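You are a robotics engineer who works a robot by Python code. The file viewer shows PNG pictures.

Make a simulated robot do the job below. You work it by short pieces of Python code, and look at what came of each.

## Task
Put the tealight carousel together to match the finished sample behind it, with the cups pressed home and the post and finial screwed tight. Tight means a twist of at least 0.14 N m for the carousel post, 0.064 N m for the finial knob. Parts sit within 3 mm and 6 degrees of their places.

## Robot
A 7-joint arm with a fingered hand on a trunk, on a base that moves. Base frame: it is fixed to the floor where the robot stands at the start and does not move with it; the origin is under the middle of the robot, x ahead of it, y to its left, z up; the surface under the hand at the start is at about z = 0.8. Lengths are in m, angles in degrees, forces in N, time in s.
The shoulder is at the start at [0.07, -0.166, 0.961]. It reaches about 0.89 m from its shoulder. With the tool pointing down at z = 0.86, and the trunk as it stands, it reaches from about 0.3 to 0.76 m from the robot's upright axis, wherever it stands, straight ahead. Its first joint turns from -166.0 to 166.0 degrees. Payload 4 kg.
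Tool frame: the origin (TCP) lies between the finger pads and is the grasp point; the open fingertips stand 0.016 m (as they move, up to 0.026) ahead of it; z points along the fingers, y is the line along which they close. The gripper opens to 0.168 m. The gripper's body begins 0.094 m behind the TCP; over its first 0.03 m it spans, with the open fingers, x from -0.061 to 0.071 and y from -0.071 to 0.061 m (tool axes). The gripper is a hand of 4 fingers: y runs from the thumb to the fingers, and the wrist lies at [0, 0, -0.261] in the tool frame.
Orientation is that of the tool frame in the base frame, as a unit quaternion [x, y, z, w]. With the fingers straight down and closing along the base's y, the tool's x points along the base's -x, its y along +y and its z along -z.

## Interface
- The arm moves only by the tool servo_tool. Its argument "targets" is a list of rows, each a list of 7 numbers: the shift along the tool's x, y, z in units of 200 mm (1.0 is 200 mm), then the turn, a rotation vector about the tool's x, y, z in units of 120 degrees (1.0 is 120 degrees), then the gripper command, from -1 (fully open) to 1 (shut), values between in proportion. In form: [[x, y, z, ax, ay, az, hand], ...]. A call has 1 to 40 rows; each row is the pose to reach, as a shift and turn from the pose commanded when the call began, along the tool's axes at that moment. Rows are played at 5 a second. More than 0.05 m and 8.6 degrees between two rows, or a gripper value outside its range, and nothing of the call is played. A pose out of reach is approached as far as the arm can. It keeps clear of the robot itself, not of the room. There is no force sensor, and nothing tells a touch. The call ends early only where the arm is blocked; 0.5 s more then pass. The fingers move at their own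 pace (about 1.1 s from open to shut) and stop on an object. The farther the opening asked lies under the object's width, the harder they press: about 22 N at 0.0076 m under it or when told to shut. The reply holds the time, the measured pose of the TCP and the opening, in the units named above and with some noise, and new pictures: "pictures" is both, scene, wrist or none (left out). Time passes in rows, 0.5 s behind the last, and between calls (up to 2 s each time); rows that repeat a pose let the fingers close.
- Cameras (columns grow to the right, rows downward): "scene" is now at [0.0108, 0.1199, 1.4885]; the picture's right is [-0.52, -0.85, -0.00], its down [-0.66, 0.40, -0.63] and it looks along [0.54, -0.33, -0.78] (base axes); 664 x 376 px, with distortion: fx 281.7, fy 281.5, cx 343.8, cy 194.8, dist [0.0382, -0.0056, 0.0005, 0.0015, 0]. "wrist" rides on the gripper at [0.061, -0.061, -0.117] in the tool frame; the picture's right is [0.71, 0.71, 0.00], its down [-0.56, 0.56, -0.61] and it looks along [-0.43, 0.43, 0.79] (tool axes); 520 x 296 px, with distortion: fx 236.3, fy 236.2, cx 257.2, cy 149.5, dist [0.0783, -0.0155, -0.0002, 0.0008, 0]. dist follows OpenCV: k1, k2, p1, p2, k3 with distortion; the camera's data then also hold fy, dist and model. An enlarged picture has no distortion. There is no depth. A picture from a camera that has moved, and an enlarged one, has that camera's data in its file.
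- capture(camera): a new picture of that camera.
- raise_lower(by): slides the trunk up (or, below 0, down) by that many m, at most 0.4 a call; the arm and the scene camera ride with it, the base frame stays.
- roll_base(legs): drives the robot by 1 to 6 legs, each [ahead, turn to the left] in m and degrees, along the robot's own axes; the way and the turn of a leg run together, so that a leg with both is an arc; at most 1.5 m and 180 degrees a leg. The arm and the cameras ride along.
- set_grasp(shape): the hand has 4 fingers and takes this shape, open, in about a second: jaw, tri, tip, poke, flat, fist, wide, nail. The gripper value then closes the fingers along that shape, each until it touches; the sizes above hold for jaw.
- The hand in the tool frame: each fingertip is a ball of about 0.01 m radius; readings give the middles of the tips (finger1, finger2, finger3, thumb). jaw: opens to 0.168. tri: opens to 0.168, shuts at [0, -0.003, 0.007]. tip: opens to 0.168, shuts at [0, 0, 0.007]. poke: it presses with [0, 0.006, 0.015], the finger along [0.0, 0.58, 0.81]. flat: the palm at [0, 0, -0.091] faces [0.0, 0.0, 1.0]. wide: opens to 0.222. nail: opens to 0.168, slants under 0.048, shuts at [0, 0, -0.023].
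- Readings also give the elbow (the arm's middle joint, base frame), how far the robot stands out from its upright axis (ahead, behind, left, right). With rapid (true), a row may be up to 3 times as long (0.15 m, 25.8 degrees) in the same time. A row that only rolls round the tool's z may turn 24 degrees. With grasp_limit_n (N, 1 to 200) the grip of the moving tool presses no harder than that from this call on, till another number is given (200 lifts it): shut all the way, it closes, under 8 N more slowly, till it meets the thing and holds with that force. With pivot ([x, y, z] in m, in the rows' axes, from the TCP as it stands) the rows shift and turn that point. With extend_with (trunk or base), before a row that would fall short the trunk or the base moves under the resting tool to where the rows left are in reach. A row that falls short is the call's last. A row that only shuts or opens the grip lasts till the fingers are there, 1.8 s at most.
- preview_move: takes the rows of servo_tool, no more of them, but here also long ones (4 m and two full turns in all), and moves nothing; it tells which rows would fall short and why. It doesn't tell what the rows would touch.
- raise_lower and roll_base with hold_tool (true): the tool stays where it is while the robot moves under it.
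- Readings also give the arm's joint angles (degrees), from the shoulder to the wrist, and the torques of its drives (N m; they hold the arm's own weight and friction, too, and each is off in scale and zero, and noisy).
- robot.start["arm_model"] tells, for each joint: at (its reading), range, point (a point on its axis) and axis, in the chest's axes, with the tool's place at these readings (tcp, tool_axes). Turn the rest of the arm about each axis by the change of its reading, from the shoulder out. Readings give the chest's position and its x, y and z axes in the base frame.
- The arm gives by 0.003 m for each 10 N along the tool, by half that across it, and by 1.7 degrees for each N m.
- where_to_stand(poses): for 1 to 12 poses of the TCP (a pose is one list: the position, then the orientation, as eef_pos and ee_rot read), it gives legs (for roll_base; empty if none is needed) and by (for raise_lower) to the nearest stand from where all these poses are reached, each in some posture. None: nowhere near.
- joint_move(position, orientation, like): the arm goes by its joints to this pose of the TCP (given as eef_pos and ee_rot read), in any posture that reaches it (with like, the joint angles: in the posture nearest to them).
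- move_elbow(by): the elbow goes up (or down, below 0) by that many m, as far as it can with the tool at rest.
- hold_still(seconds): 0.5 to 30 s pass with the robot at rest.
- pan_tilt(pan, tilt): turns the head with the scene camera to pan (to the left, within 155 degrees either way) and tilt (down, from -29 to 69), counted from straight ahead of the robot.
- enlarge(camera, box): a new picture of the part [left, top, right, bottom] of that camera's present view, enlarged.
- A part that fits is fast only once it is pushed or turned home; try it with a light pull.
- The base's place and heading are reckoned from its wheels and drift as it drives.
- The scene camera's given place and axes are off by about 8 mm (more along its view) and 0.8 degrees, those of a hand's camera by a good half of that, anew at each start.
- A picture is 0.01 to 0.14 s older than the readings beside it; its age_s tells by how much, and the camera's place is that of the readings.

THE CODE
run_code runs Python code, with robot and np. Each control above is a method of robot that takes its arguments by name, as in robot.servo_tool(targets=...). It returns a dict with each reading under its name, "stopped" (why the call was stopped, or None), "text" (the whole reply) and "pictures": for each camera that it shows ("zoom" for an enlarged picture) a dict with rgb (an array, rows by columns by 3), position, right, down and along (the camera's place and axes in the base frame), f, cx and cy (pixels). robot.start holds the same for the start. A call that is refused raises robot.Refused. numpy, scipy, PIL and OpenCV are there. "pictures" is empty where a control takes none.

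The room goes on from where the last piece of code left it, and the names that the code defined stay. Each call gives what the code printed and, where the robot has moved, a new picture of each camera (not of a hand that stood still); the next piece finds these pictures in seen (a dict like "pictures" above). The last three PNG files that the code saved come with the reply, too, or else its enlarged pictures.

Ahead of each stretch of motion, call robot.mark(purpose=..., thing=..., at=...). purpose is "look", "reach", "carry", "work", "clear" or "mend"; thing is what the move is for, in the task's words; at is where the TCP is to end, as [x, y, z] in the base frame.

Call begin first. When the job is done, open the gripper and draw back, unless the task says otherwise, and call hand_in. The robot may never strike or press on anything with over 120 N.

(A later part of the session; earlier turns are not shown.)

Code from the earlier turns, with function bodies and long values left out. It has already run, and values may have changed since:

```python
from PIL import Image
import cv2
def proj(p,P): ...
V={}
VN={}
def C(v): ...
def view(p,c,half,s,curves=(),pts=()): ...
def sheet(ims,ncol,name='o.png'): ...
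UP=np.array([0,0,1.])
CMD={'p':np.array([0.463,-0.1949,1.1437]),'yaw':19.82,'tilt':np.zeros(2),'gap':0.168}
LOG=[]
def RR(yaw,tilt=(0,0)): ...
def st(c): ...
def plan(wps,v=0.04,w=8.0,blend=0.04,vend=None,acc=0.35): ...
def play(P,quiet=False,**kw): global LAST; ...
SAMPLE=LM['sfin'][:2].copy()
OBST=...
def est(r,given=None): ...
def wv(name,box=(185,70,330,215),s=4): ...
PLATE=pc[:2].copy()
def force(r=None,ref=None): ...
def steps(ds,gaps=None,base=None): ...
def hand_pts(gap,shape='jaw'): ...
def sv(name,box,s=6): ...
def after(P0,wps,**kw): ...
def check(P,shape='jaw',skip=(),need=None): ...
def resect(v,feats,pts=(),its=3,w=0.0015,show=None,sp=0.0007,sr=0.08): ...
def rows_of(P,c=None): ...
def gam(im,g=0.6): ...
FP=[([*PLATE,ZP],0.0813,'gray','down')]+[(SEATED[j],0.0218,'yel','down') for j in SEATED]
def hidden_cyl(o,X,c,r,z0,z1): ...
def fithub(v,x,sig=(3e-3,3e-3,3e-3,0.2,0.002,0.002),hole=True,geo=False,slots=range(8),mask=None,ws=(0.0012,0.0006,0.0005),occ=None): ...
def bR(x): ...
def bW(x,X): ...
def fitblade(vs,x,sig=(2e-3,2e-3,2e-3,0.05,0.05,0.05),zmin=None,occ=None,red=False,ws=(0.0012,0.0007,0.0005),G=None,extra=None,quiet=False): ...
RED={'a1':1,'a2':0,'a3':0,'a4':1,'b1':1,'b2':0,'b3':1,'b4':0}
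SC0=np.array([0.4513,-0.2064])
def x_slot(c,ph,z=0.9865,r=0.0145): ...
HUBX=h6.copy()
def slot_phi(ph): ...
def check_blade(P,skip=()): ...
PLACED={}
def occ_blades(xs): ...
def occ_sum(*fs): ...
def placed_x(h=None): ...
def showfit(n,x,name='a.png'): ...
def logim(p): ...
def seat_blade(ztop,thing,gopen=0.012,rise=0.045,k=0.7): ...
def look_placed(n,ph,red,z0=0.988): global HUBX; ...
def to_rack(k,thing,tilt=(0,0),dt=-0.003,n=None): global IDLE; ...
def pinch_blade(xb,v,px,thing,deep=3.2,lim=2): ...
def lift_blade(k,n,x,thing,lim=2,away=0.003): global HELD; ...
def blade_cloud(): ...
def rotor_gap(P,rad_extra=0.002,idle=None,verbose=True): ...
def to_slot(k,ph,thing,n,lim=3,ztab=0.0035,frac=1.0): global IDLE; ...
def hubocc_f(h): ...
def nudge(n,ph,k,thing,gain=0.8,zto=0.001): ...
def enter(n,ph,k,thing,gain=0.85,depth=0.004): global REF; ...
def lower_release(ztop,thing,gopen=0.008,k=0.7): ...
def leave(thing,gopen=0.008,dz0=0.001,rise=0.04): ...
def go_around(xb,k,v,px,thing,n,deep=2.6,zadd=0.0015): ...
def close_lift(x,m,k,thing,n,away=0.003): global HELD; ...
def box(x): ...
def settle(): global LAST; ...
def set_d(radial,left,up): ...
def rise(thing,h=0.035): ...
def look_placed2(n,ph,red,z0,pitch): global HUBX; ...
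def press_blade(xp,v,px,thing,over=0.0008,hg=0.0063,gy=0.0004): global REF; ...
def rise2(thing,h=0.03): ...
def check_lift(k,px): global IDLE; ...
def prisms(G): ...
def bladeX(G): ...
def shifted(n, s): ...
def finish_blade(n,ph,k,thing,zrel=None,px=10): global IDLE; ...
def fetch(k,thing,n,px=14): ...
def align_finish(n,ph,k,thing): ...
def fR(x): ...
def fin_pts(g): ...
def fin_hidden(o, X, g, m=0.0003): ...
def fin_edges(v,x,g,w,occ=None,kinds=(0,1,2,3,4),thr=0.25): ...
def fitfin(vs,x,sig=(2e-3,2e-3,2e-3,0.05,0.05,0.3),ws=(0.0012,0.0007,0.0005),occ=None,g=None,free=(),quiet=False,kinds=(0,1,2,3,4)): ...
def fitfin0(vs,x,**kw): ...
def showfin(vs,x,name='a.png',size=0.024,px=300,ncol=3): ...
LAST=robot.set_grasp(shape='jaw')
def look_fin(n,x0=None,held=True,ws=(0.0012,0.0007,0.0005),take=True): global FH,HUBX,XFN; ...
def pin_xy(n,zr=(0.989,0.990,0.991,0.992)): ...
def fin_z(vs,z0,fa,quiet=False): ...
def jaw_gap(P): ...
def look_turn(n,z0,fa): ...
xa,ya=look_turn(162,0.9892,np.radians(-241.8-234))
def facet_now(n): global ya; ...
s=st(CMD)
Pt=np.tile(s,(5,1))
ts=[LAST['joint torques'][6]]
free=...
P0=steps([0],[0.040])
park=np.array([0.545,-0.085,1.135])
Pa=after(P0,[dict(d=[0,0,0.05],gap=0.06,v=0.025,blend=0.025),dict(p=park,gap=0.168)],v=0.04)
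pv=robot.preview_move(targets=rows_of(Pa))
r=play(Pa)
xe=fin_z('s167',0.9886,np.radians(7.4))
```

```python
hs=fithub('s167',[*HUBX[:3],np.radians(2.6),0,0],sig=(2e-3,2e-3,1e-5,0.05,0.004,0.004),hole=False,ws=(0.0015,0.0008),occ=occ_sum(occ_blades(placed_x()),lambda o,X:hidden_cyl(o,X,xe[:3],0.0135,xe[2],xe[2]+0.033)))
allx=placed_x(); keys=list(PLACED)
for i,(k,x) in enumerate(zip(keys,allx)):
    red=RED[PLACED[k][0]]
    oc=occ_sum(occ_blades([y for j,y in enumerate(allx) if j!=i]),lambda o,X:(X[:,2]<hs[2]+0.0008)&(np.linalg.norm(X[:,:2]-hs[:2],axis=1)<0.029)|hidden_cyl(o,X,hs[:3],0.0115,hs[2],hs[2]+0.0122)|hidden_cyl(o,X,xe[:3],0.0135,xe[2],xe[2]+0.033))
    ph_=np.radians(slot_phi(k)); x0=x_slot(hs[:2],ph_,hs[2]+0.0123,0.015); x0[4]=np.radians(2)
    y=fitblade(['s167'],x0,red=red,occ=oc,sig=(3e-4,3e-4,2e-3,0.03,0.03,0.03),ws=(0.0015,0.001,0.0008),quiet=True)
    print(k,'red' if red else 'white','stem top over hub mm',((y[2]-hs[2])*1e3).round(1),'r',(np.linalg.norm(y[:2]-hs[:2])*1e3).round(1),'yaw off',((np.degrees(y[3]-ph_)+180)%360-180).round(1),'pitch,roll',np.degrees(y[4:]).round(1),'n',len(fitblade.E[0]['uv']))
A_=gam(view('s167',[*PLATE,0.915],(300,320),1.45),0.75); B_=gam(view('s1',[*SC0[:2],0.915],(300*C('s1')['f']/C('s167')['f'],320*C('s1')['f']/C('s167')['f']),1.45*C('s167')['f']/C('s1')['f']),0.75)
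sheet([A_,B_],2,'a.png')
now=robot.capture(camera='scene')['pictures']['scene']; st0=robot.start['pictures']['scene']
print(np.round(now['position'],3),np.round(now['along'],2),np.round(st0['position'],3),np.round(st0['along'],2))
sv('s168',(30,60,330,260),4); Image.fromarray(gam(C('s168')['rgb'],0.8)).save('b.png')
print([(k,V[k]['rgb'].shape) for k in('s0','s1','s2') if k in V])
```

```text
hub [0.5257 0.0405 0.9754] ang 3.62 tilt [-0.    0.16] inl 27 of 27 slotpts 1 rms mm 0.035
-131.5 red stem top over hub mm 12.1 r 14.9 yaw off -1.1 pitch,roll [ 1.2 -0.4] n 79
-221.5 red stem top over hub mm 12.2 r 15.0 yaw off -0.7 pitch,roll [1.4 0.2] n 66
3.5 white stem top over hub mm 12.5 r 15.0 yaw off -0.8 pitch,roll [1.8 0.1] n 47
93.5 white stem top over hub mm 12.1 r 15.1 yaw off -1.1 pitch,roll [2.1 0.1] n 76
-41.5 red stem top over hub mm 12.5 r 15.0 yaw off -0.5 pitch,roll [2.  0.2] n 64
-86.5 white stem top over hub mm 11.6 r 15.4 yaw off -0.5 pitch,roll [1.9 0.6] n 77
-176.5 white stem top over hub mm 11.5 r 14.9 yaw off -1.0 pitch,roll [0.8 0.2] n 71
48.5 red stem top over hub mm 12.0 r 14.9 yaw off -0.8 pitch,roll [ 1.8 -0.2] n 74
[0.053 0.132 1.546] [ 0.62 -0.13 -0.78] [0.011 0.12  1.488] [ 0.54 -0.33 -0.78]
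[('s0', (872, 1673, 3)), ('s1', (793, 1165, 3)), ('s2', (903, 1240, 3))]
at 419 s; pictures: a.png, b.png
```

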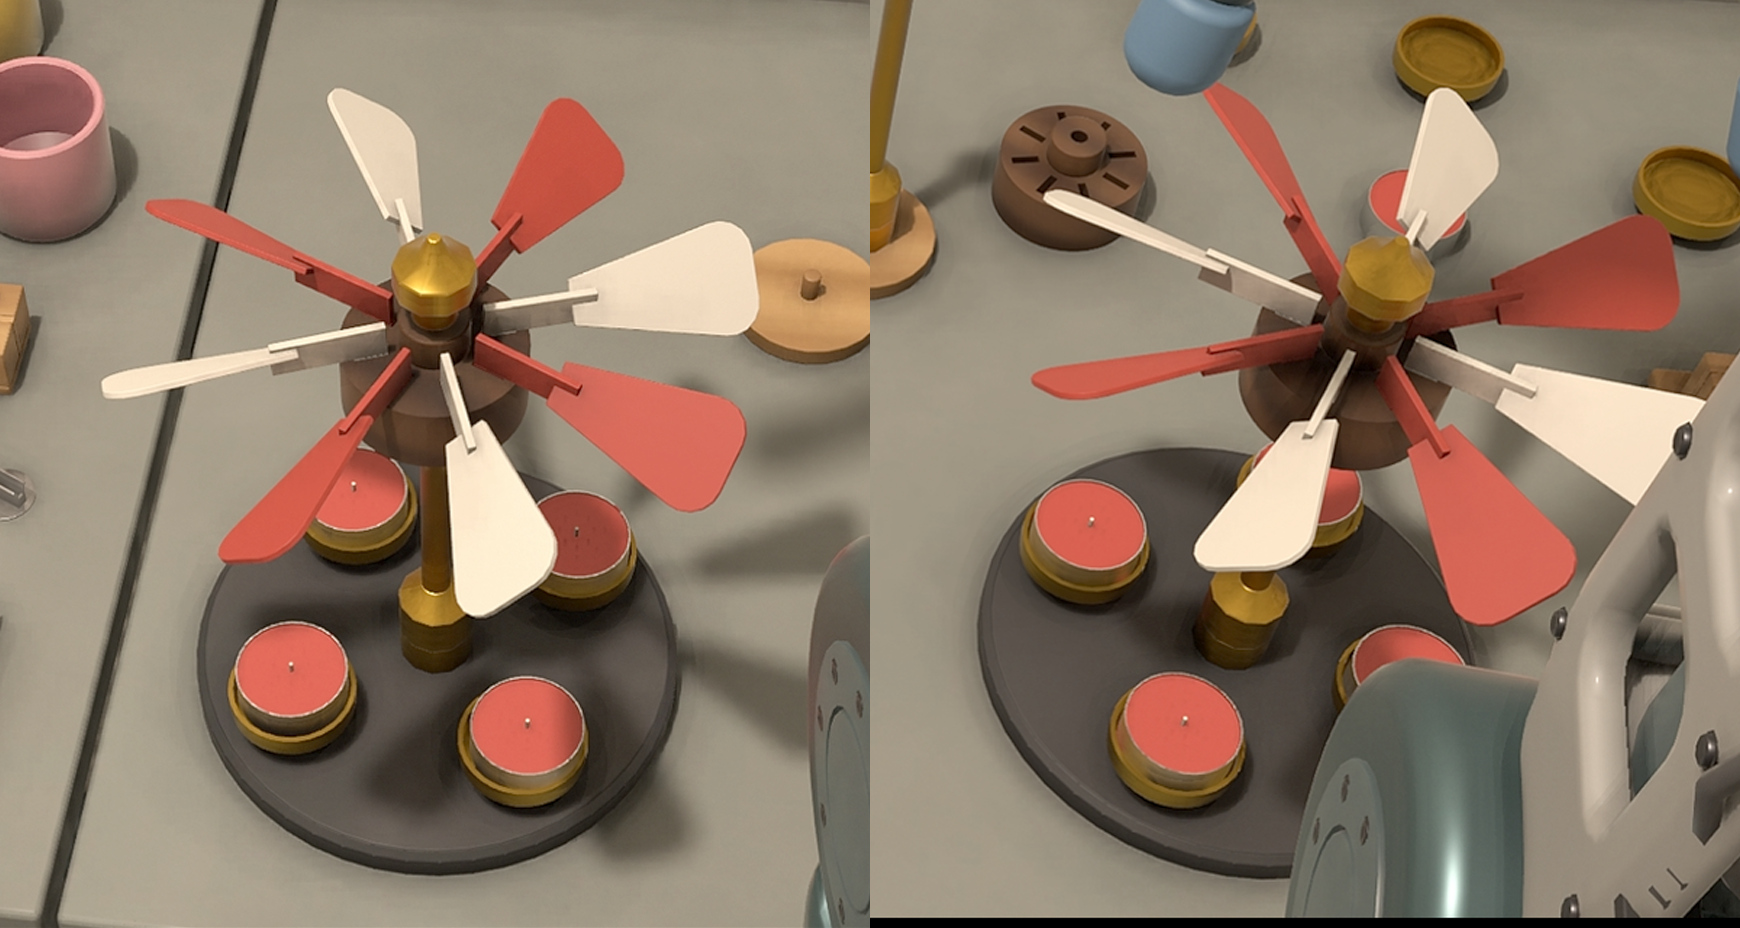

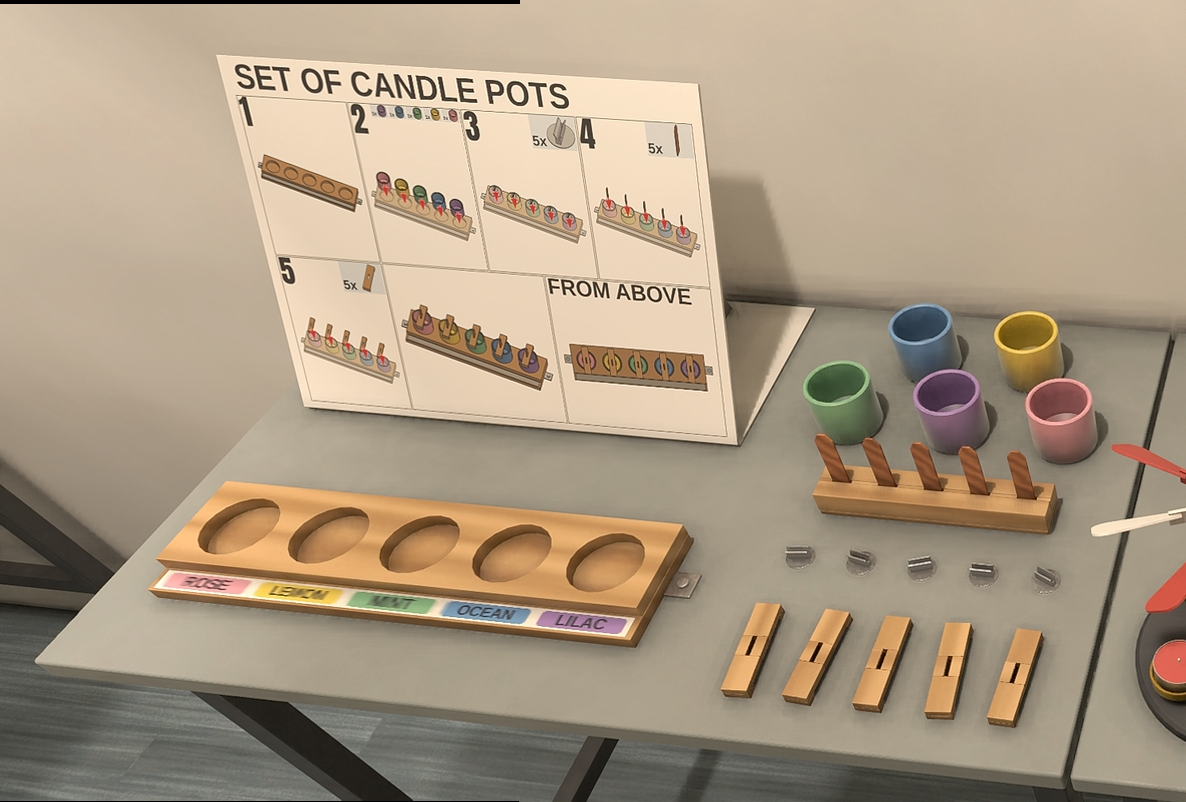

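```python
print(SAMPLE)
az=lambda p,c: np.degrees(np.arctan2(p[1]-c[1],p[0]-c[0])).round(1)
print('sample cups',[az(OBST[k][0],SC0) for k in('sl','sf','sr','sb')]); print('my cups',[az(OBST[k][0],PLATE) for k in('p1','p2','p3','p4')])
def topv(v,c,z,hw=0.115,res=0.0003):
    p=C(v); xs=np.arange(-hw,hw,res); X,Y=np.meshgrid(xs,xs); Pw=np.stack([c[0]-Y,c[1]-X,0*X+z],-1); uv=proj(p,Pw.reshape(-1,3)).reshape(*X.shape,2).astype(np.float32)
    return cv2.remap(p['rgb'],uv[...,0],uv[...,1],cv2.INTER_CUBIC)
ims=[]
for v,c,ks in(('s167',PLATE,('p1','p2','p3','p4')),('s1',SC0,('sl','sf','sr','sb'))):
    im=gam(topv(v,c,0.9875),0.75).copy(); n_=im.shape[0]//2
    for k in ks:
        d_=OBST[k][0]-c[:2]; d_=d_/np.linalg.norm(d_)*0.11/0.0003; cv2.line(im,(n_,n_),(int(n_-d_[1]),int(n_-d_[0])),(0,255,0),1)
    ims.append(im)
sheet(ims,2,'a.png')
```

```text
[ 0.4517 -0.2071]
sample cups [np.float64(47.0), np.float64(137.0), np.float64(-133.1), np.float64(-43.0)]
my cups [np.float64(19.5), np.float64(-70.6), np.float64(-160.6), np.float64(109.4)]
at 419 s; pictures: a.png
```

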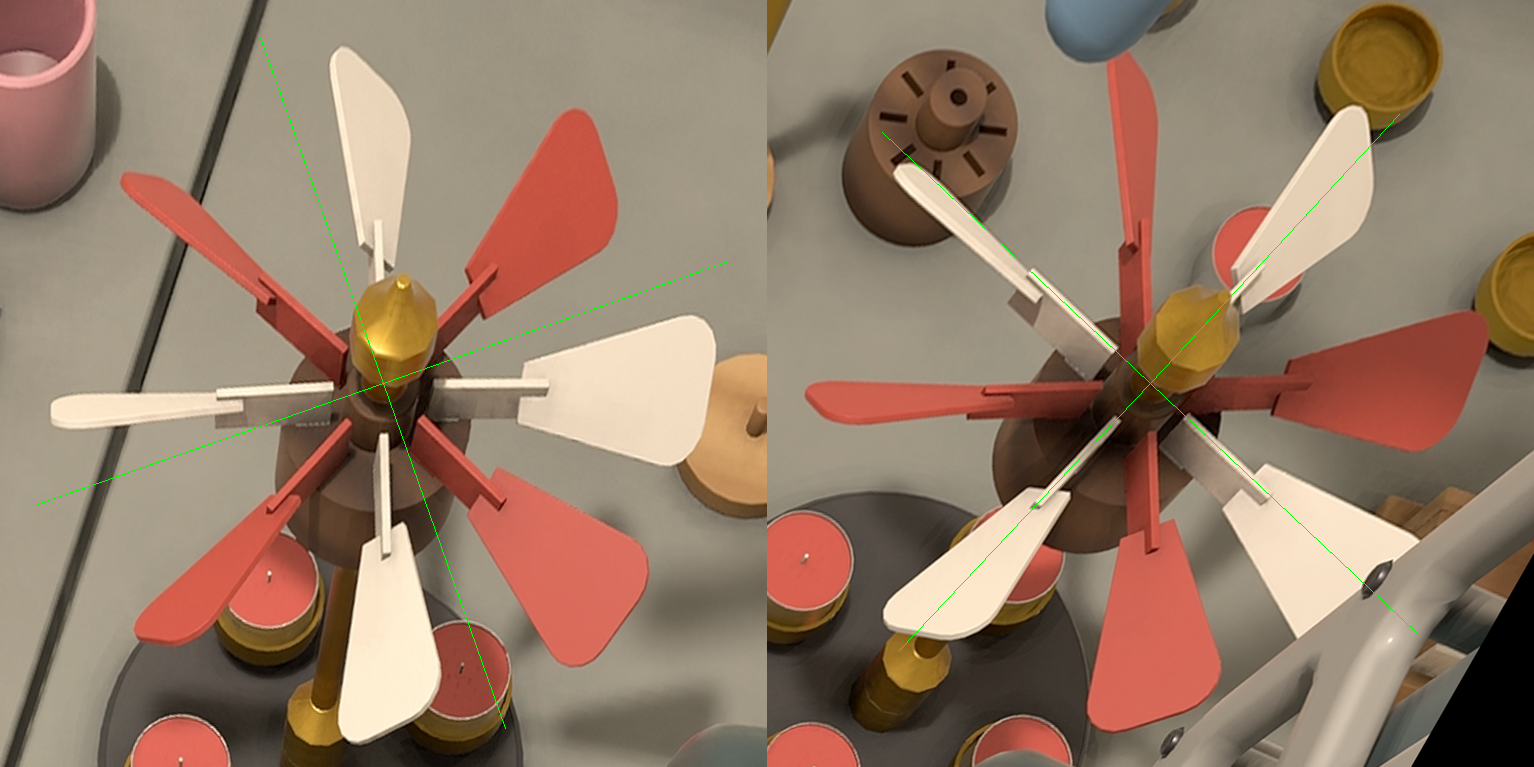

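```python
HUBX[:2]=hs[:2]; HUBX[3]=np.radians(2.8); need=19.45-2.8
def rotor_cloud(rot=0.0):
    out=[]
    for k in PLACED:
        x=x_slot(HUBX[:2],np.radians(slot_phi(k)+rot),HUBX[2]+0.0121,0.015); x[4]=np.radians(1.8); out.append(bW(x,blade_cloud()))
    return out
RC=rotor_cloud(); ib=list(PLACED).index(-41.5); B_=RC[ib]; rB=np.linalg.norm(B_[:,:2]-PLATE,axis=1); m_=abs(rB-0.088)<0.003
aB=np.degrees(np.arctan2(B_[:,1]-PLATE[1],B_[:,0]-PLATE[0])); print(len(B_),'at r 0.088: az',aB[m_].min().round(1),aB[m_].max().round(1),'z at those',B_[m_][aB[m_].argmin(),2].round(4),B_[m_][aB[m_].argmax(),2].round(4),'r max',rB.max().round(4))
gp=0.06; rbq=0.089; zb=0.9745; errq=np.array([-0.0003,-0.001,0.0])
def pose_at(a,r_=rbq,z=zb):
    u_=np.array([np.cos(np.radians(a)),np.sin(np.radians(a)),0]); return np.array([*(np.array([*PLATE,z+0.0062])+u_*(r_+gp/2+0.0093)),a,0.05,0.15,gp])
def gaps_at(s,rot):
    H=hand_pts(s[6]); W=RR(s[3],s[4:6]).apply(H[:,:3])+s[:3]; out=[]
    for Q in rotor_cloud(rot):
        D=np.linalg.norm(W[:,None]-Q[None],axis=2).min(1)-H[:,3]; out.append((round(float(D.min()),4),int(D.argmin())))
    return out
for a in(-68,-66,-64,-62,-60,-59,-58,-57): 
    g_=gaps_at(pose_at(a),0); print(a,g_[ib],sorted(g_[:ib]+g_[ib+1:])[0])
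```

```text
443 at r 0.088: az -51.1 -33.3 z at those 0.9714 0.9916 r max 0.0999
-68 (0.0155, 11) (0.0033, 9)
-66 (0.0126, 11) (0.0059, 9)
-64 (0.0096, 11) (0.0085, 9)
-62 (0.0067, 11) (0.011, 9)
-60 (0.0037, 11) (0.0136, 9)
-59 (0.0022, 11) (0.0148, 9)
-58 (0.0007, 11) (0.0161, 9)
-57 (-0.0007, 11) (0.0174, 9)
at 419 s; pictures: none, as the robot has not moved
```

```python
s0_=pose_at(-64); s0_[:3]-=errq
Pr=plan([dict(p=s0_[:3]+UP*0.05,yaw=-64,gap=gp,blend=0.025),dict(p=s0_[:3],v=0.018)],v=0.04)
check(Pr,skip=('myrotor',),need=0.008); print([min(gaps_at(s+np.r_[errq,0,0,0,0],0))[0] for s in Pr])
assert min(min(gaps_at(s+np.r_[errq,0,0,0,0],0))[0] for s in Pr)>0.005
Pp=np.array([pose_at(a) for a in(-61,-58,-55,-52,-49,-46,-43.6,-41.9,-40.9)]); Pp[:,:3]-=errq
pv=robot.preview_move(targets=rows_of(np.vstack([Pr,Pp]))); assert 'every row is in reach' in pv['text']
robot.mark(purpose='reach',thing='rotor blade',at=[float(v) for v in s0_[:3]])
play(Pr); REF=LAST
t_,R_=est(LAST); tipw=t_+R_.apply(LAST['fingertips'][0]); print('fingertip az',az(tipw,PLATE),'r',np.linalg.norm(tipw[:2]-PLATE).round(4),'z',tipw[2].round(4))
assert abs(az(tipw,PLATE)+64)<1.5 and abs(tipw[2]-zb)<0.003
check(Pp,skip=('myrotor',),need=0.008)
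robot.mark(purpose='work',thing='rotor (turn it to match the sample)',at=[float(v) for v in Pp[-1][:3]])
play(Pp); print('force',force(ref=REF))
sv('s169',(295,145,400,255)); VN['s169']=VN['s75'].copy(); resect('s169',FP,w=0.001,its=2,sp=0.001,sr=0.03)
def showtop(v,name='a.png'):
    im=gam(topv(v,PLATE,0.9875),0.75).copy(); n_=im.shape[0]//2
    for k in('p1','p2','p3','p4'):
        d_=OBST[k][0]-PLATE; d_=d_/np.linalg.norm(d_)*0.11/0.0003; cv2.line(im,(n_,n_),(int(n_-d_[1]),int(n_-d_[0])),(0,255,0),1)
    sheet([im,gam(C(v)['rgb'],0.75)],2,name)
showtop('s169')
```

```text
rows 8 {'sample': (0.0185, 7)}
[0.1173, 0.0942, 0.0656, 0.0379, 0.0177, 0.0117, 0.0098, 0.0085]
t 421.0 rows 8 cmd [ 0.5823 -0.0739  0.9807] -64.0 err mm [-0.7 -0.9  0. ] deg [-0.18  0.07 -0.01] gap 0.0588 stopped None
  q [54.7, -32.2, 1.8, 119.5, 0.4, 59.0, -28.9] tau [0.42, 0.3, -7.14, -8.7, 0.09, -0.01, -0.05] chest z 1.0991
  tips [[0.0393, 0.0002, 0.0075], [0.0003, 0.0399, 0.0072], [-0.0391, -0.0001, 0.0069], [0.0006, -0.0397, 0.0067]]
fingertip az -63.7 r 0.0888 z 0.9735
rows 9 {'sample': (0.0195, 0)}
t 423.4 rows 9 cmd [ 0.623  -0.0426  0.9807] -40.9 err mm [ 1.1 -1.4  0.5] deg [-0.12 -0.   -0.06] gap 0.059 stopped None
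  q [52.3, -34.1, 9.3, 109.9, -0.2, 60.9, -47.4] tau [-0.08, 0.13, -8.39, -9.2, -0.06, 0.0, 0.02] chest z 1.0991
  tips [[0.0393, 0.0002, 0.0075], [0.0004, 0.0384, 0.0073], [-0.0391, -0.0001, 0.0069], [0.0006, -0.0397, 0.0067]]
force [ 0.7 -0.9 -3.4]
resect s169 [ 0.48 -0.26 -0.86] [-0.    0.01  0.  ] inl 234 of 255 [86, 32, 35, 53, 49]
at 423 s; pictures: scene, wrist, a.png
```

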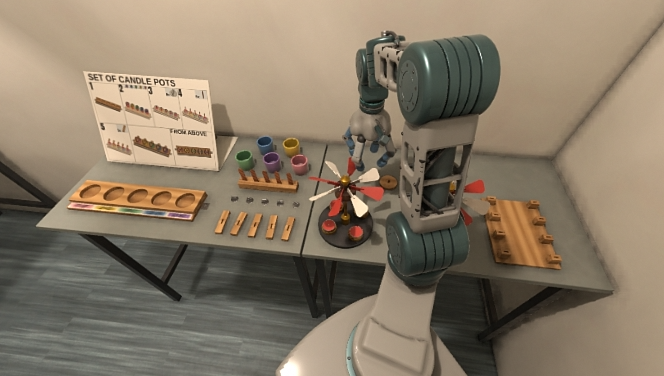

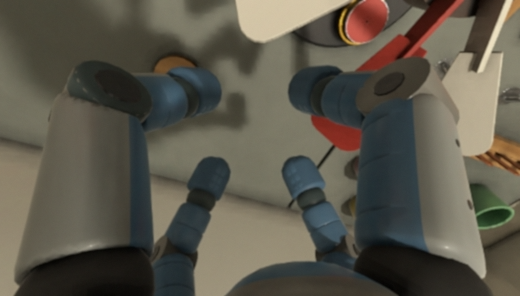

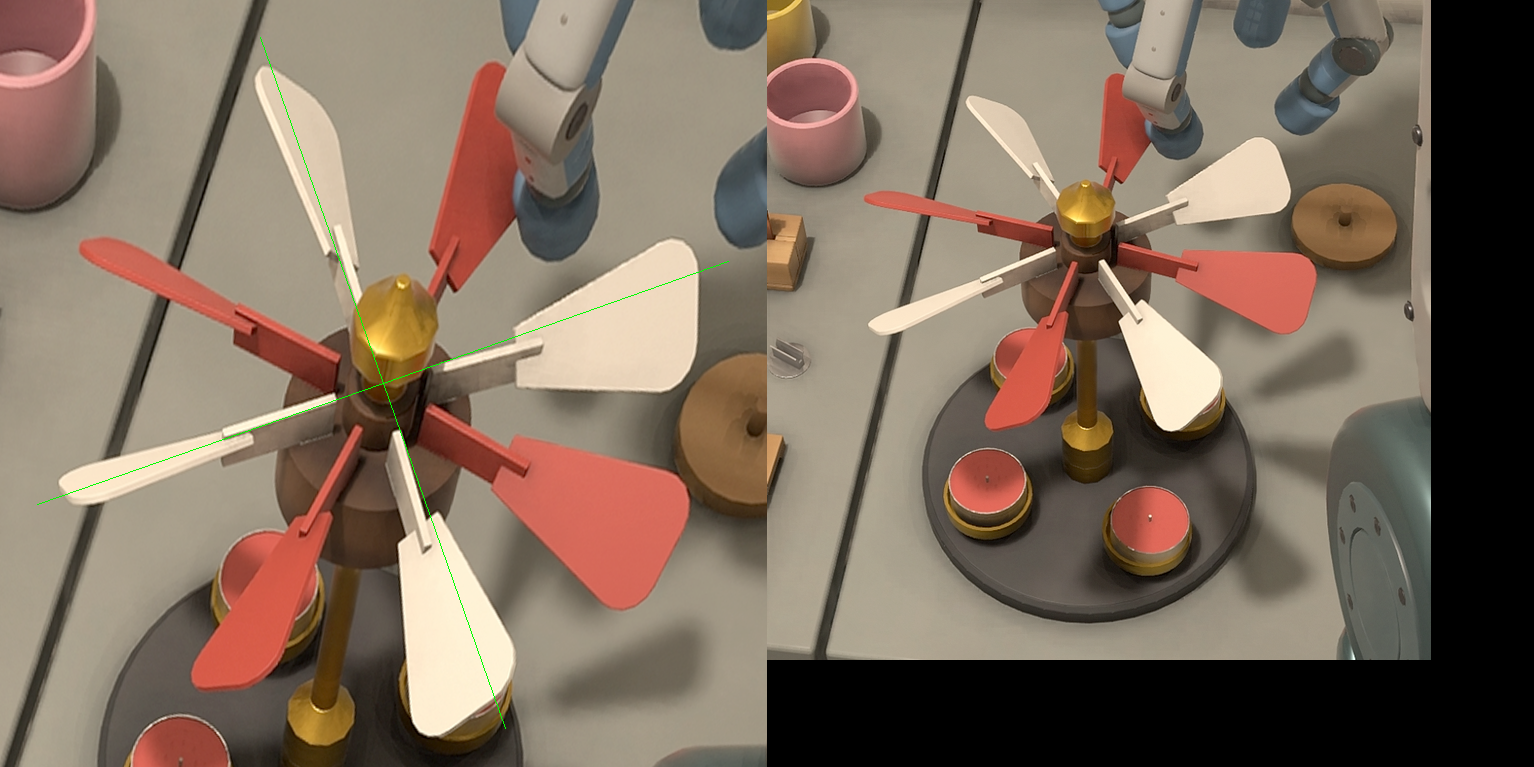

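```python
def measure_rotor(v,rot0):
    best=None; keys=list(PLACED); res=[]
    base=[np.radians(slot_phi(k)+rot0) for k in keys]; allx=[]
    for ph_ in base:
        x0=x_slot(HUBX[:2],ph_,HUBX[2]+0.0121,0.015); x0[4]=np.radians(1.8); allx.append(x0)
    for i,k in enumerate(keys):
        red=RED[PLACED[k][0]]
        oc=occ_sum(occ_blades([y for j,y in enumerate(allx) if j!=i]),lambda o,X:(X[:,2]<HUBX[2]+0.0008)&(np.linalg.norm(X[:,:2]-HUBX[:2],axis=1)<0.029)|hidden_cyl(o,X,HUBX[:3],0.0115,HUBX[2],HUBX[2]+0.0122)|hidden_cyl(o,X,xe[:3],0.0135,xe[2],xe[2]+0.033))
        y=fitblade([v],allx[i],red=red,occ=oc,sig=(3e-4,3e-4,2e-3,0.05,0.03,0.03),ws=(0.003,0.002,0.001,0.0008),quiet=True)
        a_=(np.degrees(y[3])-(slot_phi(k)-2.8)+180)%360-180; res.append(a_)
        print(k,'red' if red else 'white','angle',round(a_,1),'stem top over hub mm',((y[2]-HUBX[2])*1e3).round(1),'r',(np.linalg.norm(y[:2]-HUBX[:2])*1e3).round(1),'pitch,roll',np.degrees(y[4:]).round(1),'n',len(fitblade.E[0]['uv']))
    print('rotor angle',np.median(res).round(2),'cups at 19.45'); return np.median(res)
ang=measure_rotor('s169',13.7)
```

```text
-131.5 red angle 15.7 stem top over hub mm 12.6 r 14.8 pitch,roll [0.9 0.1] n 79
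-221.5 red angle 16.3 stem top over hub mm 12.5 r 15.0 pitch,roll [1.3 0.1] n 62
3.5 white angle 16.1 stem top over hub mm 12.8 r 15.0 pitch,roll [1.9 0. ] n 56
93.5 white angle 16.3 stem top over hub mm 12.4 r 14.9 pitch,roll [1.5 0.2] n 69
-41.5 red angle 20.3 stem top over hub mm 12.0 r 15.1 pitch,roll [1.3 0.7] n 31
-86.5 white angle 16.2 stem top over hub mm 12.0 r 15.0 pitch,roll [1.4 0.8] n 68
-176.5 white angle 15.4 stem top over hub mm 11.8 r 14.8 pitch,roll [0.  1.1] n 74
48.5 red angle 15.7 stem top over hub mm 12.4 r 15.2 pitch,roll [ 2.3 -0.2] n 76
rotor angle 16.14 cups at 19.45
at 423 s; pictures: none, as the robot has not moved
```

```python
Pp=np.array([pose_at(a) for a in(-39.0,-37.7,-37.7)]); Pp[:,:3]-=errq
robot.mark(purpose='work',thing='rotor (turn it to match the sample)',at=[float(v) for v in Pp[-1][:3]])
play(Pp,quiet=True)
Pb=np.array([pose_at(a,z=z) for a,z in((-40.5,zb+0.002),(-43,zb+0.012),(-43.5,zb+0.028),(-43.5,zb+0.040))]); Pb[:,:3]-=errq
print([min(gaps_at(s+np.r_[errq,0,0,0,0],16.6)) for s in Pb])
robot.mark(purpose='clear',thing='rotor blade',at=[float(v) for v in Pb[-1][:3]])
play(Pb)
sv('s170',(295,145,400,255)); VN['s170']=VN['s75'].copy(); resect('s170',FP,w=0.001,its=2,sp=0.001,sr=0.03); wv('w170',(230,0,520,200),4)
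ang=measure_rotor('s170',16.6); showtop('s170'); Image.fromarray(gam(C('w170')['rgb'],0.7)).save('b.png')
```

```text
[(0.0002, 11), (0.0095, 11), (0.0193, 11), (0.0248, 11)]
t 425.4 rows 4 cmd [ 0.6191 -0.0469  1.0207] -43.5 err mm [ 0.1 -1.6  0.9] deg [ 0.1  -0.09  0.22] gap 0.059 stopped None
  q [53.8, -35.4, 5.9, 105.8, -0.2, 68.4, -45.1] tau [-0.07, 0.25, -7.85, -9.89, 0.09, 0.15, -0.01] chest z 1.0989
  tips [[0.0393, 0.0002, 0.0075], [0.0004, 0.0384, 0.0073], [-0.0391, -0.0001, 0.0069], [0.0006, -0.0397, 0.0067]]
resect s170 [ 0.41 -0.26 -0.78] [-0.    0.01  0.  ] inl 219 of 238 [82, 28, 37, 45, 46]
-131.5 red angle 18.6 stem top over hub mm 12.5 r 14.9 pitch,roll [0.9 0.3] n 78
-221.5 red angle 19.3 stem top over hub mm 12.4 r 15.0 pitch,roll [1.2 0.1] n 67
3.5 white angle 19.2 stem top over hub mm 12.8 r 15.0 pitch,roll [ 1.9 -0. ] n 58
93.5 white angle 18.9 stem top over hub mm 12.4 r 14.9 pitch,roll [2.1 0.2] n 68
-41.5 red angle 23.1 stem top over hub mm 12.2 r 15.1 pitch,roll [1.4 0.3] n 49
-86.5 white angle 19.2 stem top over hub mm 12.0 r 15.1 pitch,roll [1.6 0.8] n 69
-176.5 white angle 18.4 stem top over hub mm 11.8 r 14.8 pitch,roll [0.1 0.8] n 75
48.5 red angle 18.6 stem top over hub mm 12.3 r 15.4 pitch,roll [ 2.4 -0.2] n 77
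rotor angle 19.03 cups at 19.45
at 425 s; pictures: scene, wrist, a.png, b.png
```

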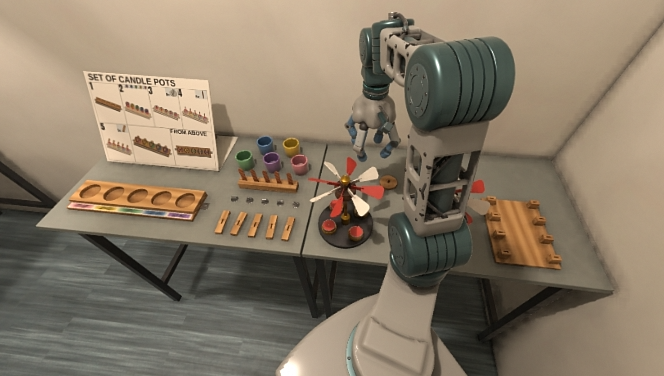

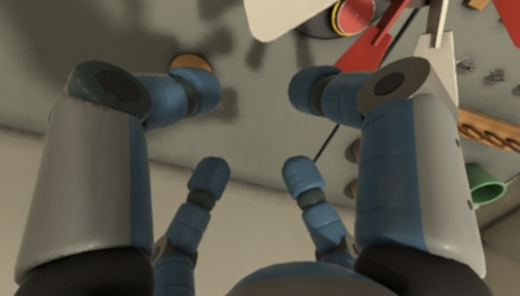

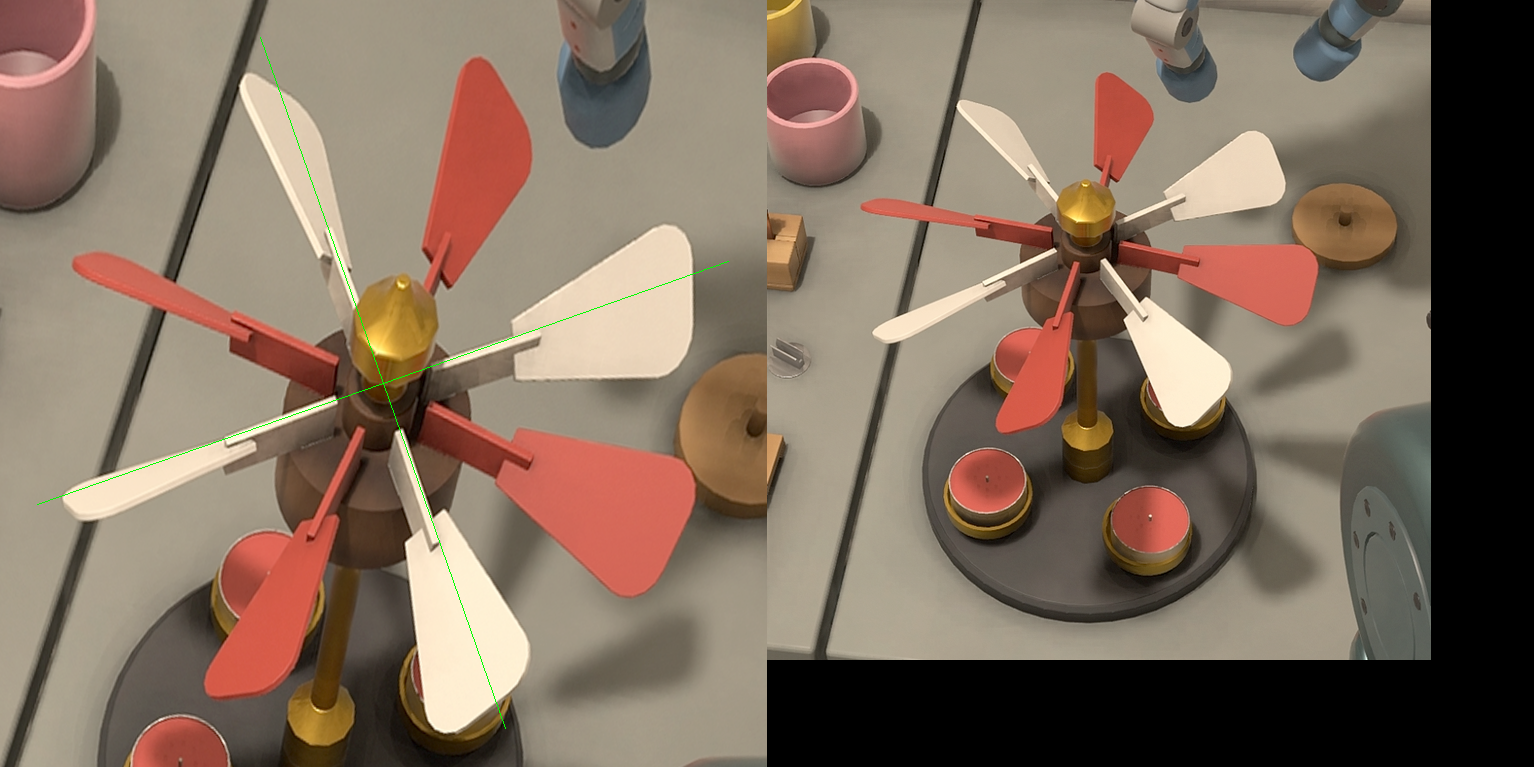

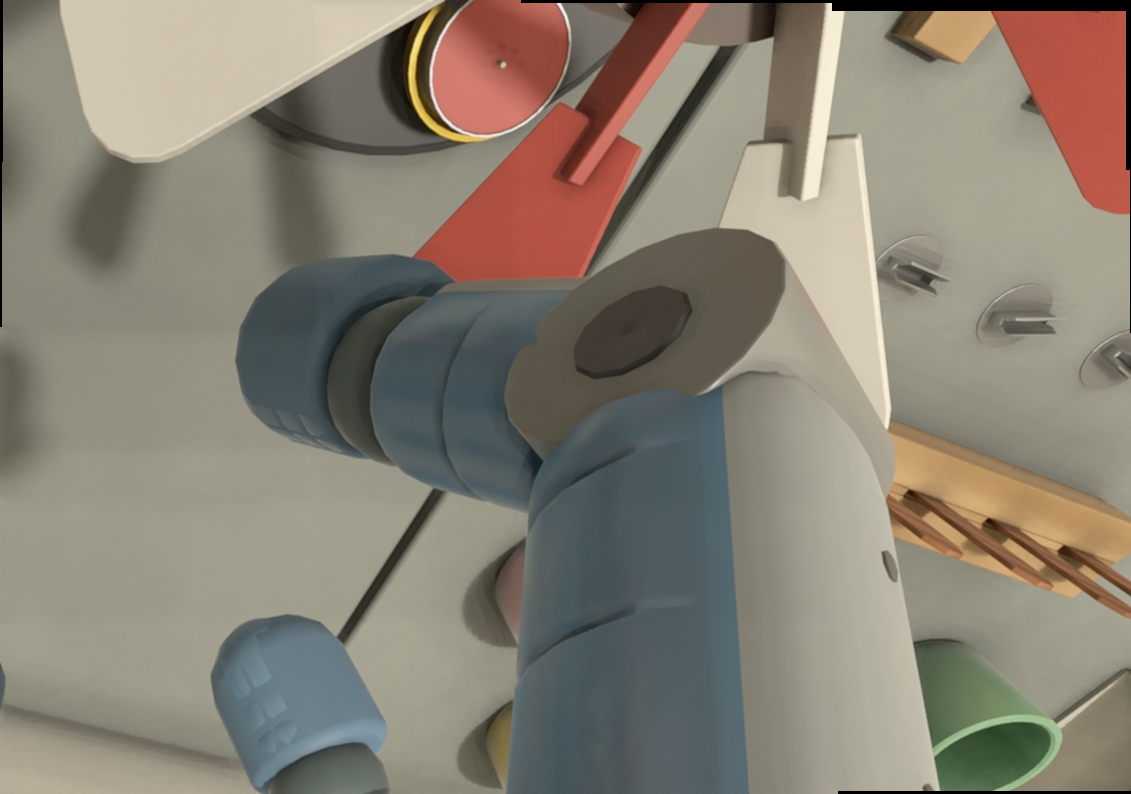

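```python
HUBX[3]=np.radians(19.0); kb=-41.5
x0=x_slot(HUBX[:2],np.radians(-26.0),HUBX[2]+0.0121,0.015); x0[3]+=np.radians(4); x0[4]=np.radians(1.5); x0[:3]+=bR(x0).apply([0,-0.0003,0])
oc=lambda o,X:(X[:,2]<HUBX[2]+0.0008)&(np.linalg.norm(X[:,:2]-HUBX[:2],axis=1)<0.029)|hidden_cyl(o,X,HUBX[:3],0.0115,HUBX[2],HUBX[2]+0.0122)|hidden_cyl(o,X,xe[:3],0.0135,xe[2],xe[2]+0.033)
yb=fitblade(['s170'],x0,red=True,occ=oc,sig=(3e-4,3e-4,1e-3,0.05,0.03,0.03),ws=(0.002,0.001,0.0008))
Qr=bW(yb,blade_cloud()); tipb=bW(yb,[74,0,-6]); print('vane point az',az(tipb,PLATE),'should be -26.0')
others=np.vstack([bW(np.r_[x_slot(HUBX[:2],np.radians(-26+45*j),HUBX[2]+0.0121,0.015)[:4],np.radians(1.8),0],blade_cloud()) for j in range(1,8)])
def gap2(s):
    H=hand_pts(s[6]); W=RR(s[3],s[4:6]).apply(H[:,:3])+s[:3]
    return [round(float((np.linalg.norm(W[:,None]-Q[None],axis=2).min(1)-H[:,3]).min()),4) for Q in(Qr,others)]
z2=0.9935
for a in(-2,-4,-6,-7,-8,-9,-10): print(a,gap2(pose_at(a,z=z2)))
aQ=np.degrees(np.arctan2(Qr[:,1]-PLATE[1],Qr[:,0]-PLATE[0])); rQ=np.linalg.norm(Qr[:,:2]-PLATE,axis=1); m_=abs(rQ-0.089)<0.004; print(aQ[m_].max(),Qr[m_][aQ[m_].argmax()],Qr[:,2].max())
```

```text
blade [0.5391 0.0337 0.9877] yaw,pitch,roll [-21.77   1.43   0.22] n [49] inl 49 med 0.15 sd mm [0.28 0.16 0.59]
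vane point az -22.6 should be -26.0
-2 [0.0077, 0.0181]
-4 [0.0047, 0.0201]
-6 [0.0017, 0.0222]
-7 [0.0001, 0.0233]
-8 [-0.0014, 0.0244]
-9 [-0.0029, 0.0255]
-10 [-0.0044, 0.0267]
-13.75328724647979 [0.6105 0.0197 0.9923] 0.9945122529873729
at 425 s; pictures: none, as the robot has not moved
```

```python
errq=np.array([0.0003,-0.0012,0.0004])
Pm=np.array([pose_at(a,z=z) for a,z in((-39.5,1.015),(-32,1.016),(-24,1.016),(-16,1.015),(-9,1.012),(-4.5,1.004),(-3.2,0.997),(-3.5,z2),(-5.5,z2),(-7.5,z2),(-9.2,z2),(-10.2,z2),(-10.2,z2))]); print([gap2(s)[0] for s in Pm]); Pm[:,:3]-=errq
check(Pm,skip=('myrotor',),need=0.008)
pv=robot.preview_move(targets=rows_of(Pm)); assert 'every row is in reach' in pv['text']
robot.mark(purpose='mend',thing='red blade (straighten it in its slot)',at=[float(v) for v in Pm[-1][:3]])
play(Pm)
sv('s171',(295,145,400,255)); VN['s171']=VN['s75'].copy(); resect('s171',FP,w=0.001,its=2,sp=0.001,sr=0.03); wv('w171',(200,0,460,200),4)
def measure_rotor(v,rot0=0.0,ws=(0.003,0.002,0.001,0.0008)):
    allx=[np.r_[x_slot(HUBX[:2],np.radians(19+rot0+45*j),HUBX[2]+0.0121,0.015)[:4],np.radians(1.6),0] for j in range(8)]; res=[]
    for j in range(8):
        oc=occ_sum(occ_blades([y for i,y in enumerate(allx) if i!=j]),lambda o,X:(X[:,2]<HUBX[2]+0.0008)&(np.linalg.norm(X[:,:2]-HUBX[:2],axis=1)<0.029)|hidden_cyl(o,X,HUBX[:3],0.0115,HUBX[2],HUBX[2]+0.0122)|hidden_cyl(o,X,xe[:3],0.0135,xe[2],xe[2]+0.033))
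        y=fitblade([v],allx[j],red=bool(j%2),occ=oc,sig=(3e-4,3e-4,2e-3,0.05,0.03,0.03),ws=ws,quiet=True)
        a_=(np.degrees(y[3])-45*j+180)%360-180; res.append(a_)
        print(j,'red' if j%2 else 'white','angle',round(a_,1),'stem top over hub mm',((y[2]-HUBX[2])*1e3).round(1),'r',(np.linalg.norm(y[:2]-HUBX[:2])*1e3).round(1),'pitch,roll',np.degrees(y[4:]).round(1),'n',len(fitblade.E[0]['uv']))
    print('rotor angle',np.median(res).round(2),'cups at 19.45')
measure_rotor('s171'); showtop('s171'); Image.fromarray(gam(C('w171')['rgb'],0.7)).save('b.png')
```

```text
[0.0301, 0.0237, 0.0158, 0.0102, 0.0088, 0.0074, 0.0065, 0.0055, 0.0024, -0.0006, -0.0032, -0.0047, -0.0047]
rows 13 {}
t 428.1 rows 13 cmd [0.6517 0.0189 0.9993] -10.2 err mm [ 0.1 -1.  -0.3] deg [ 0.08  0.07 -0.01] gap 0.059 stopped None
  q [49.5, -39.5, 13.9, 100.1, -0.4, 66.2, -69.6] tau [0.23, 0.26, -9.56, -9.06, 0.01, 0.0, 0.09] chest z 1.0989
  tips [[0.0393, 0.0002, 0.0075], [0.0004, 0.0384, 0.0073], [-0.0391, -0.0001, 0.0069], [0.0006, -0.0397, 0.0067]]
resect s171 [ 0.3  -0.33 -0.69] [-0.  0. -0.] inl 223 of 242 [83, 29, 37, 46, 47]
0 white angle 19.2 stem top over hub mm 12.6 r 15.0 pitch,roll [1.8 0. ] n 61
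1 red angle 18.8 stem top over hub mm 12.3 r 15.3 pitch,roll [ 2.2 -0.2] n 76
2 white angle 19.1 stem top over hub mm 12.2 r 15.0 pitch,roll [1.8 0.2] n 69
3 red angle 19.3 stem top over hub mm 12.3 r 15.0 pitch,roll [1.2 0.1] n 66
4 white angle 18.5 stem top over hub mm 12.0 r 14.8 pitch,roll [0.2 0.9] n 75
5 red angle 18.3 stem top over hub mm 12.6 r 14.9 pitch,roll [ 0.6 -0. ] n 78
6 white angle 19.1 stem top over hub mm 12.1 r 15.0 pitch,roll [1.4 0.7] n 66
7 red angle 19.4 stem top over hub mm 13.3 r 15.0 pitch,roll [ 2.2 -1. ] n 40
rotor angle 19.09 cups at 19.45
at 428 s; pictures: scene, wrist, a.png, b.png
```

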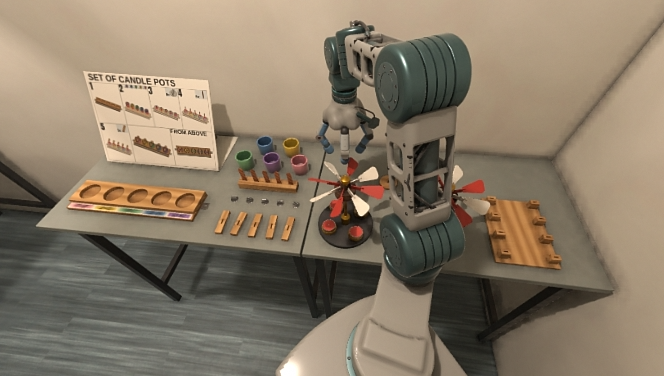

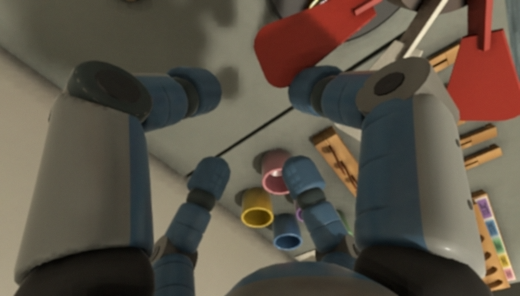

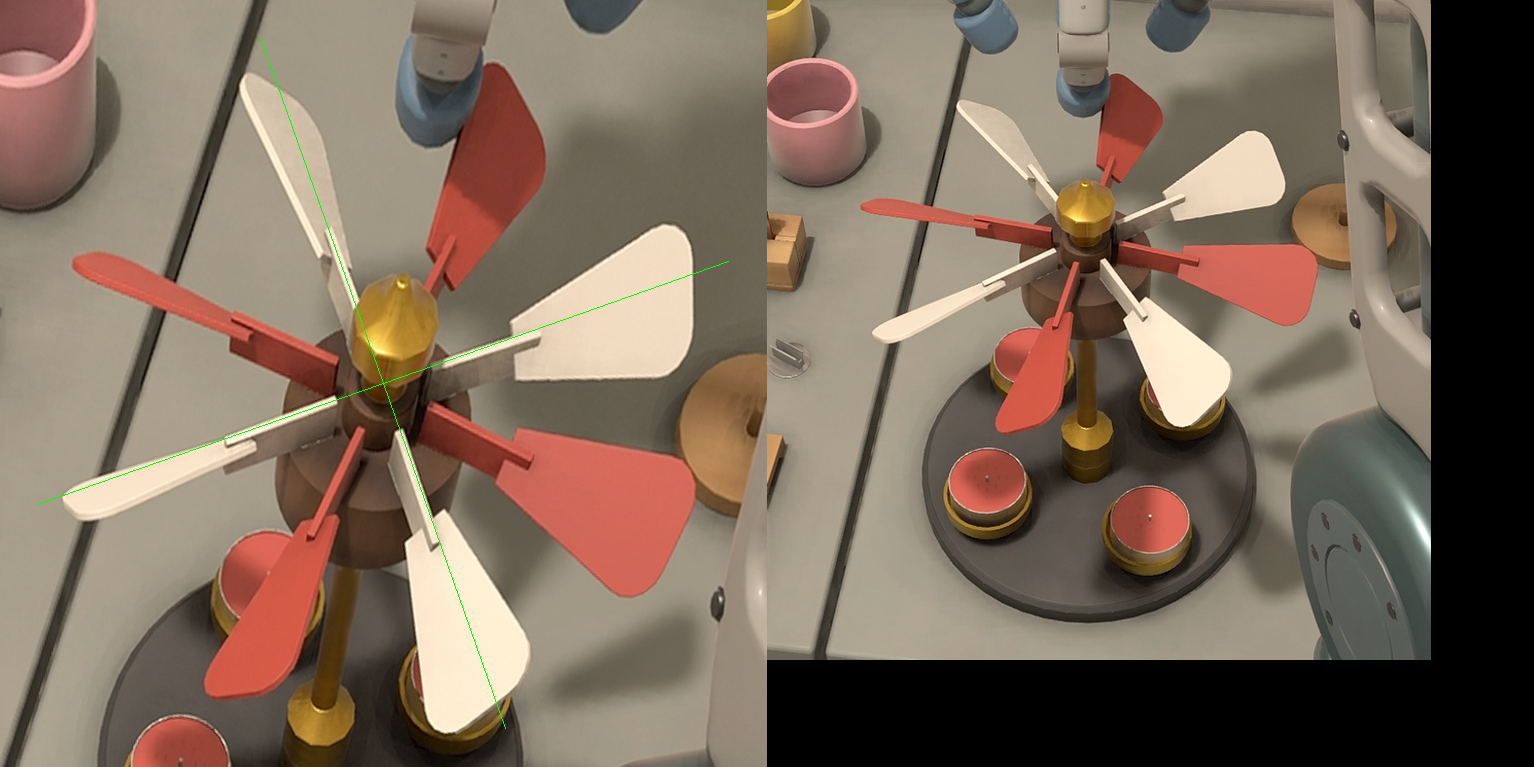

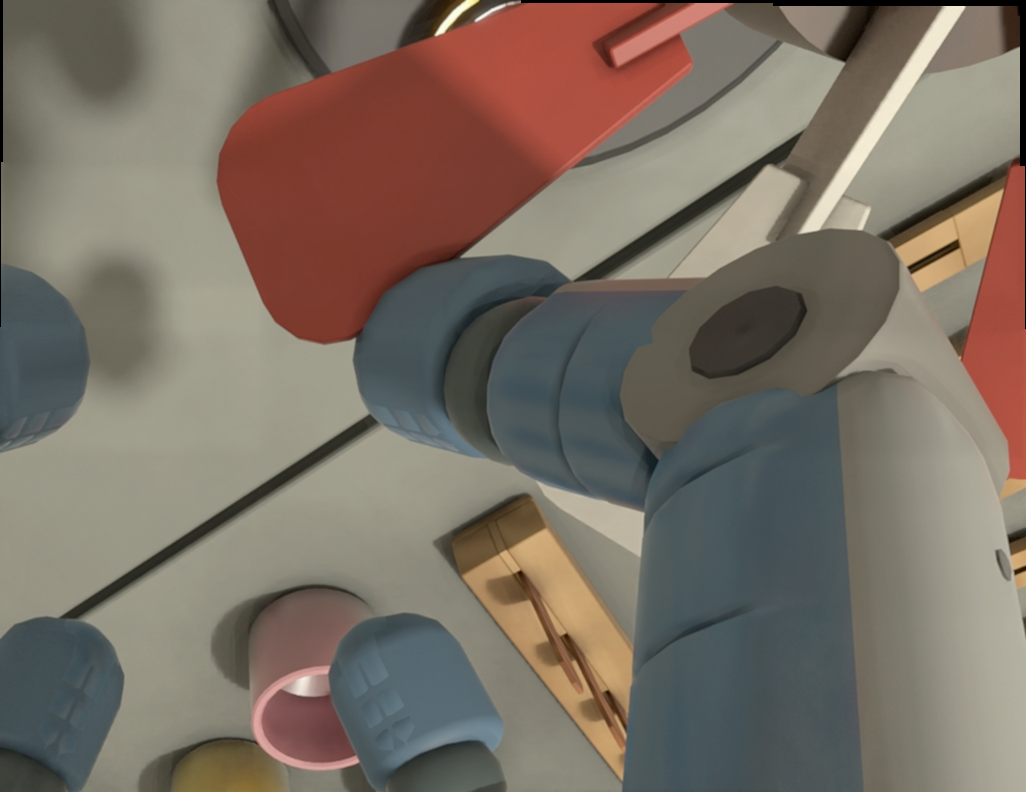

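```python
P0=np.array([pose_at(-7.8,z=z2+0.003)]); P0[:,:3]-=errq
park=np.array([0.605,-0.055,1.125])
Pa=after(P0,[dict(d=[0,0,0.05],gap=0.07,v=0.028,blend=0.025),dict(p=park,gap=0.168)],v=0.04)
check(Pa,skip=('myrotor',),need=0.008)
pv=robot.preview_move(targets=rows_of(Pa)); assert 'every row is in reach' in pv['text']
robot.mark(purpose='clear',thing='tealight carousel',at=[float(v) for v in park])
r=play(Pa)
sv('s172',(295,145,400,255)); VN['s172']=VN['s75'].copy(); resect('s172',FP,w=0.001,its=2,sp=0.001,sr=0.03)
measure_rotor('s172'); xe2=fin_z('s172',0.9886,np.radians(6.7))
hs=fithub('s172',[*HUBX[:3],HUBX[3],0,0],sig=(2e-3,2e-3,1e-5,0.02,0.02,0.02),hole=False,ws=(0.0015,0.0008),occ=occ_sum(occ_blades(placed_x()),lambda o,X:hidden_cyl(o,X,xe[:3],0.0135,xe[2],xe[2]+0.033)))
Image.fromarray(gam(view('s172',[*PLATE,0.915],(300,320),1.6),0.75)).save('a.png')
wv('w172',(0,0,520,296),2.5); Image.fromarray(gam(C('w172')['rgb'],0.75)).save('b.png')
```

```text
rows 8 {}
t 430.2 rows 8 cmd [ 0.605 -0.055  1.125] -7.8 err mm [ 0.2 -1.3  0.2] deg [-0.05 -0.15  0.  ] gap 0.1672 stopped None
  q [54.8, -34.7, 1.3, 90.8, -3.5, 88.0, -78.9] tau [0.17, -0.19, -6.86, -9.79, 0.07, 0.17, -0.01] chest z 1.0989
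  tips [[0.0929, 0.0002, 0.0079], [-0.0007, 0.0934, 0.0073], [-0.0928, 0.0003, 0.007], [-0.0001, -0.0922, 0.0067]]
resect s172 [ 0.42 -0.25 -0.79] [-0.    0.01  0.  ] inl 221 of 241 [83, 29, 36, 48, 45]
0 white angle 19.2 stem top over hub mm 12.6 r 15.1 pitch,roll [ 1.8 -0. ] n 57
1 red angle 18.7 stem top over hub mm 12.3 r 15.4 pitch,roll [ 2.3 -0.2] n 78
2 white angle 18.8 stem top over hub mm 12.3 r 14.9 pitch,roll [2.1 0.2] n 68
3 red angle 19.3 stem top over hub mm 12.3 r 15.0 pitch,roll [1.2 0.1] n 66
4 white angle 18.4 stem top over hub mm 11.9 r 14.9 pitch,roll [0.1 0.8] n 75
5 red angle 18.5 stem top over hub mm 12.5 r 14.8 pitch,roll [0.8 0.2] n 78
6 white angle 19.1 stem top over hub mm 12.1 r 15.0 pitch,roll [1.5 0.8] n 68
7 red angle 19.4 stem top over hub mm 13.2 r 15.0 pitch,roll [ 2.1 -0.8] n 49
rotor angle 18.97 cups at 19.45
s172 foot [0.5257 0.0404 0.9885] facet 6.5 inl 89 to go mm -0.39
hub [0.526  0.0405 0.9754] ang 19.01 tilt [0.14 0.27] inl 28 of 28 slotpts 0 rms mm 0.034
at 430 s; pictures: scene, wrist, a.png, b.png
```

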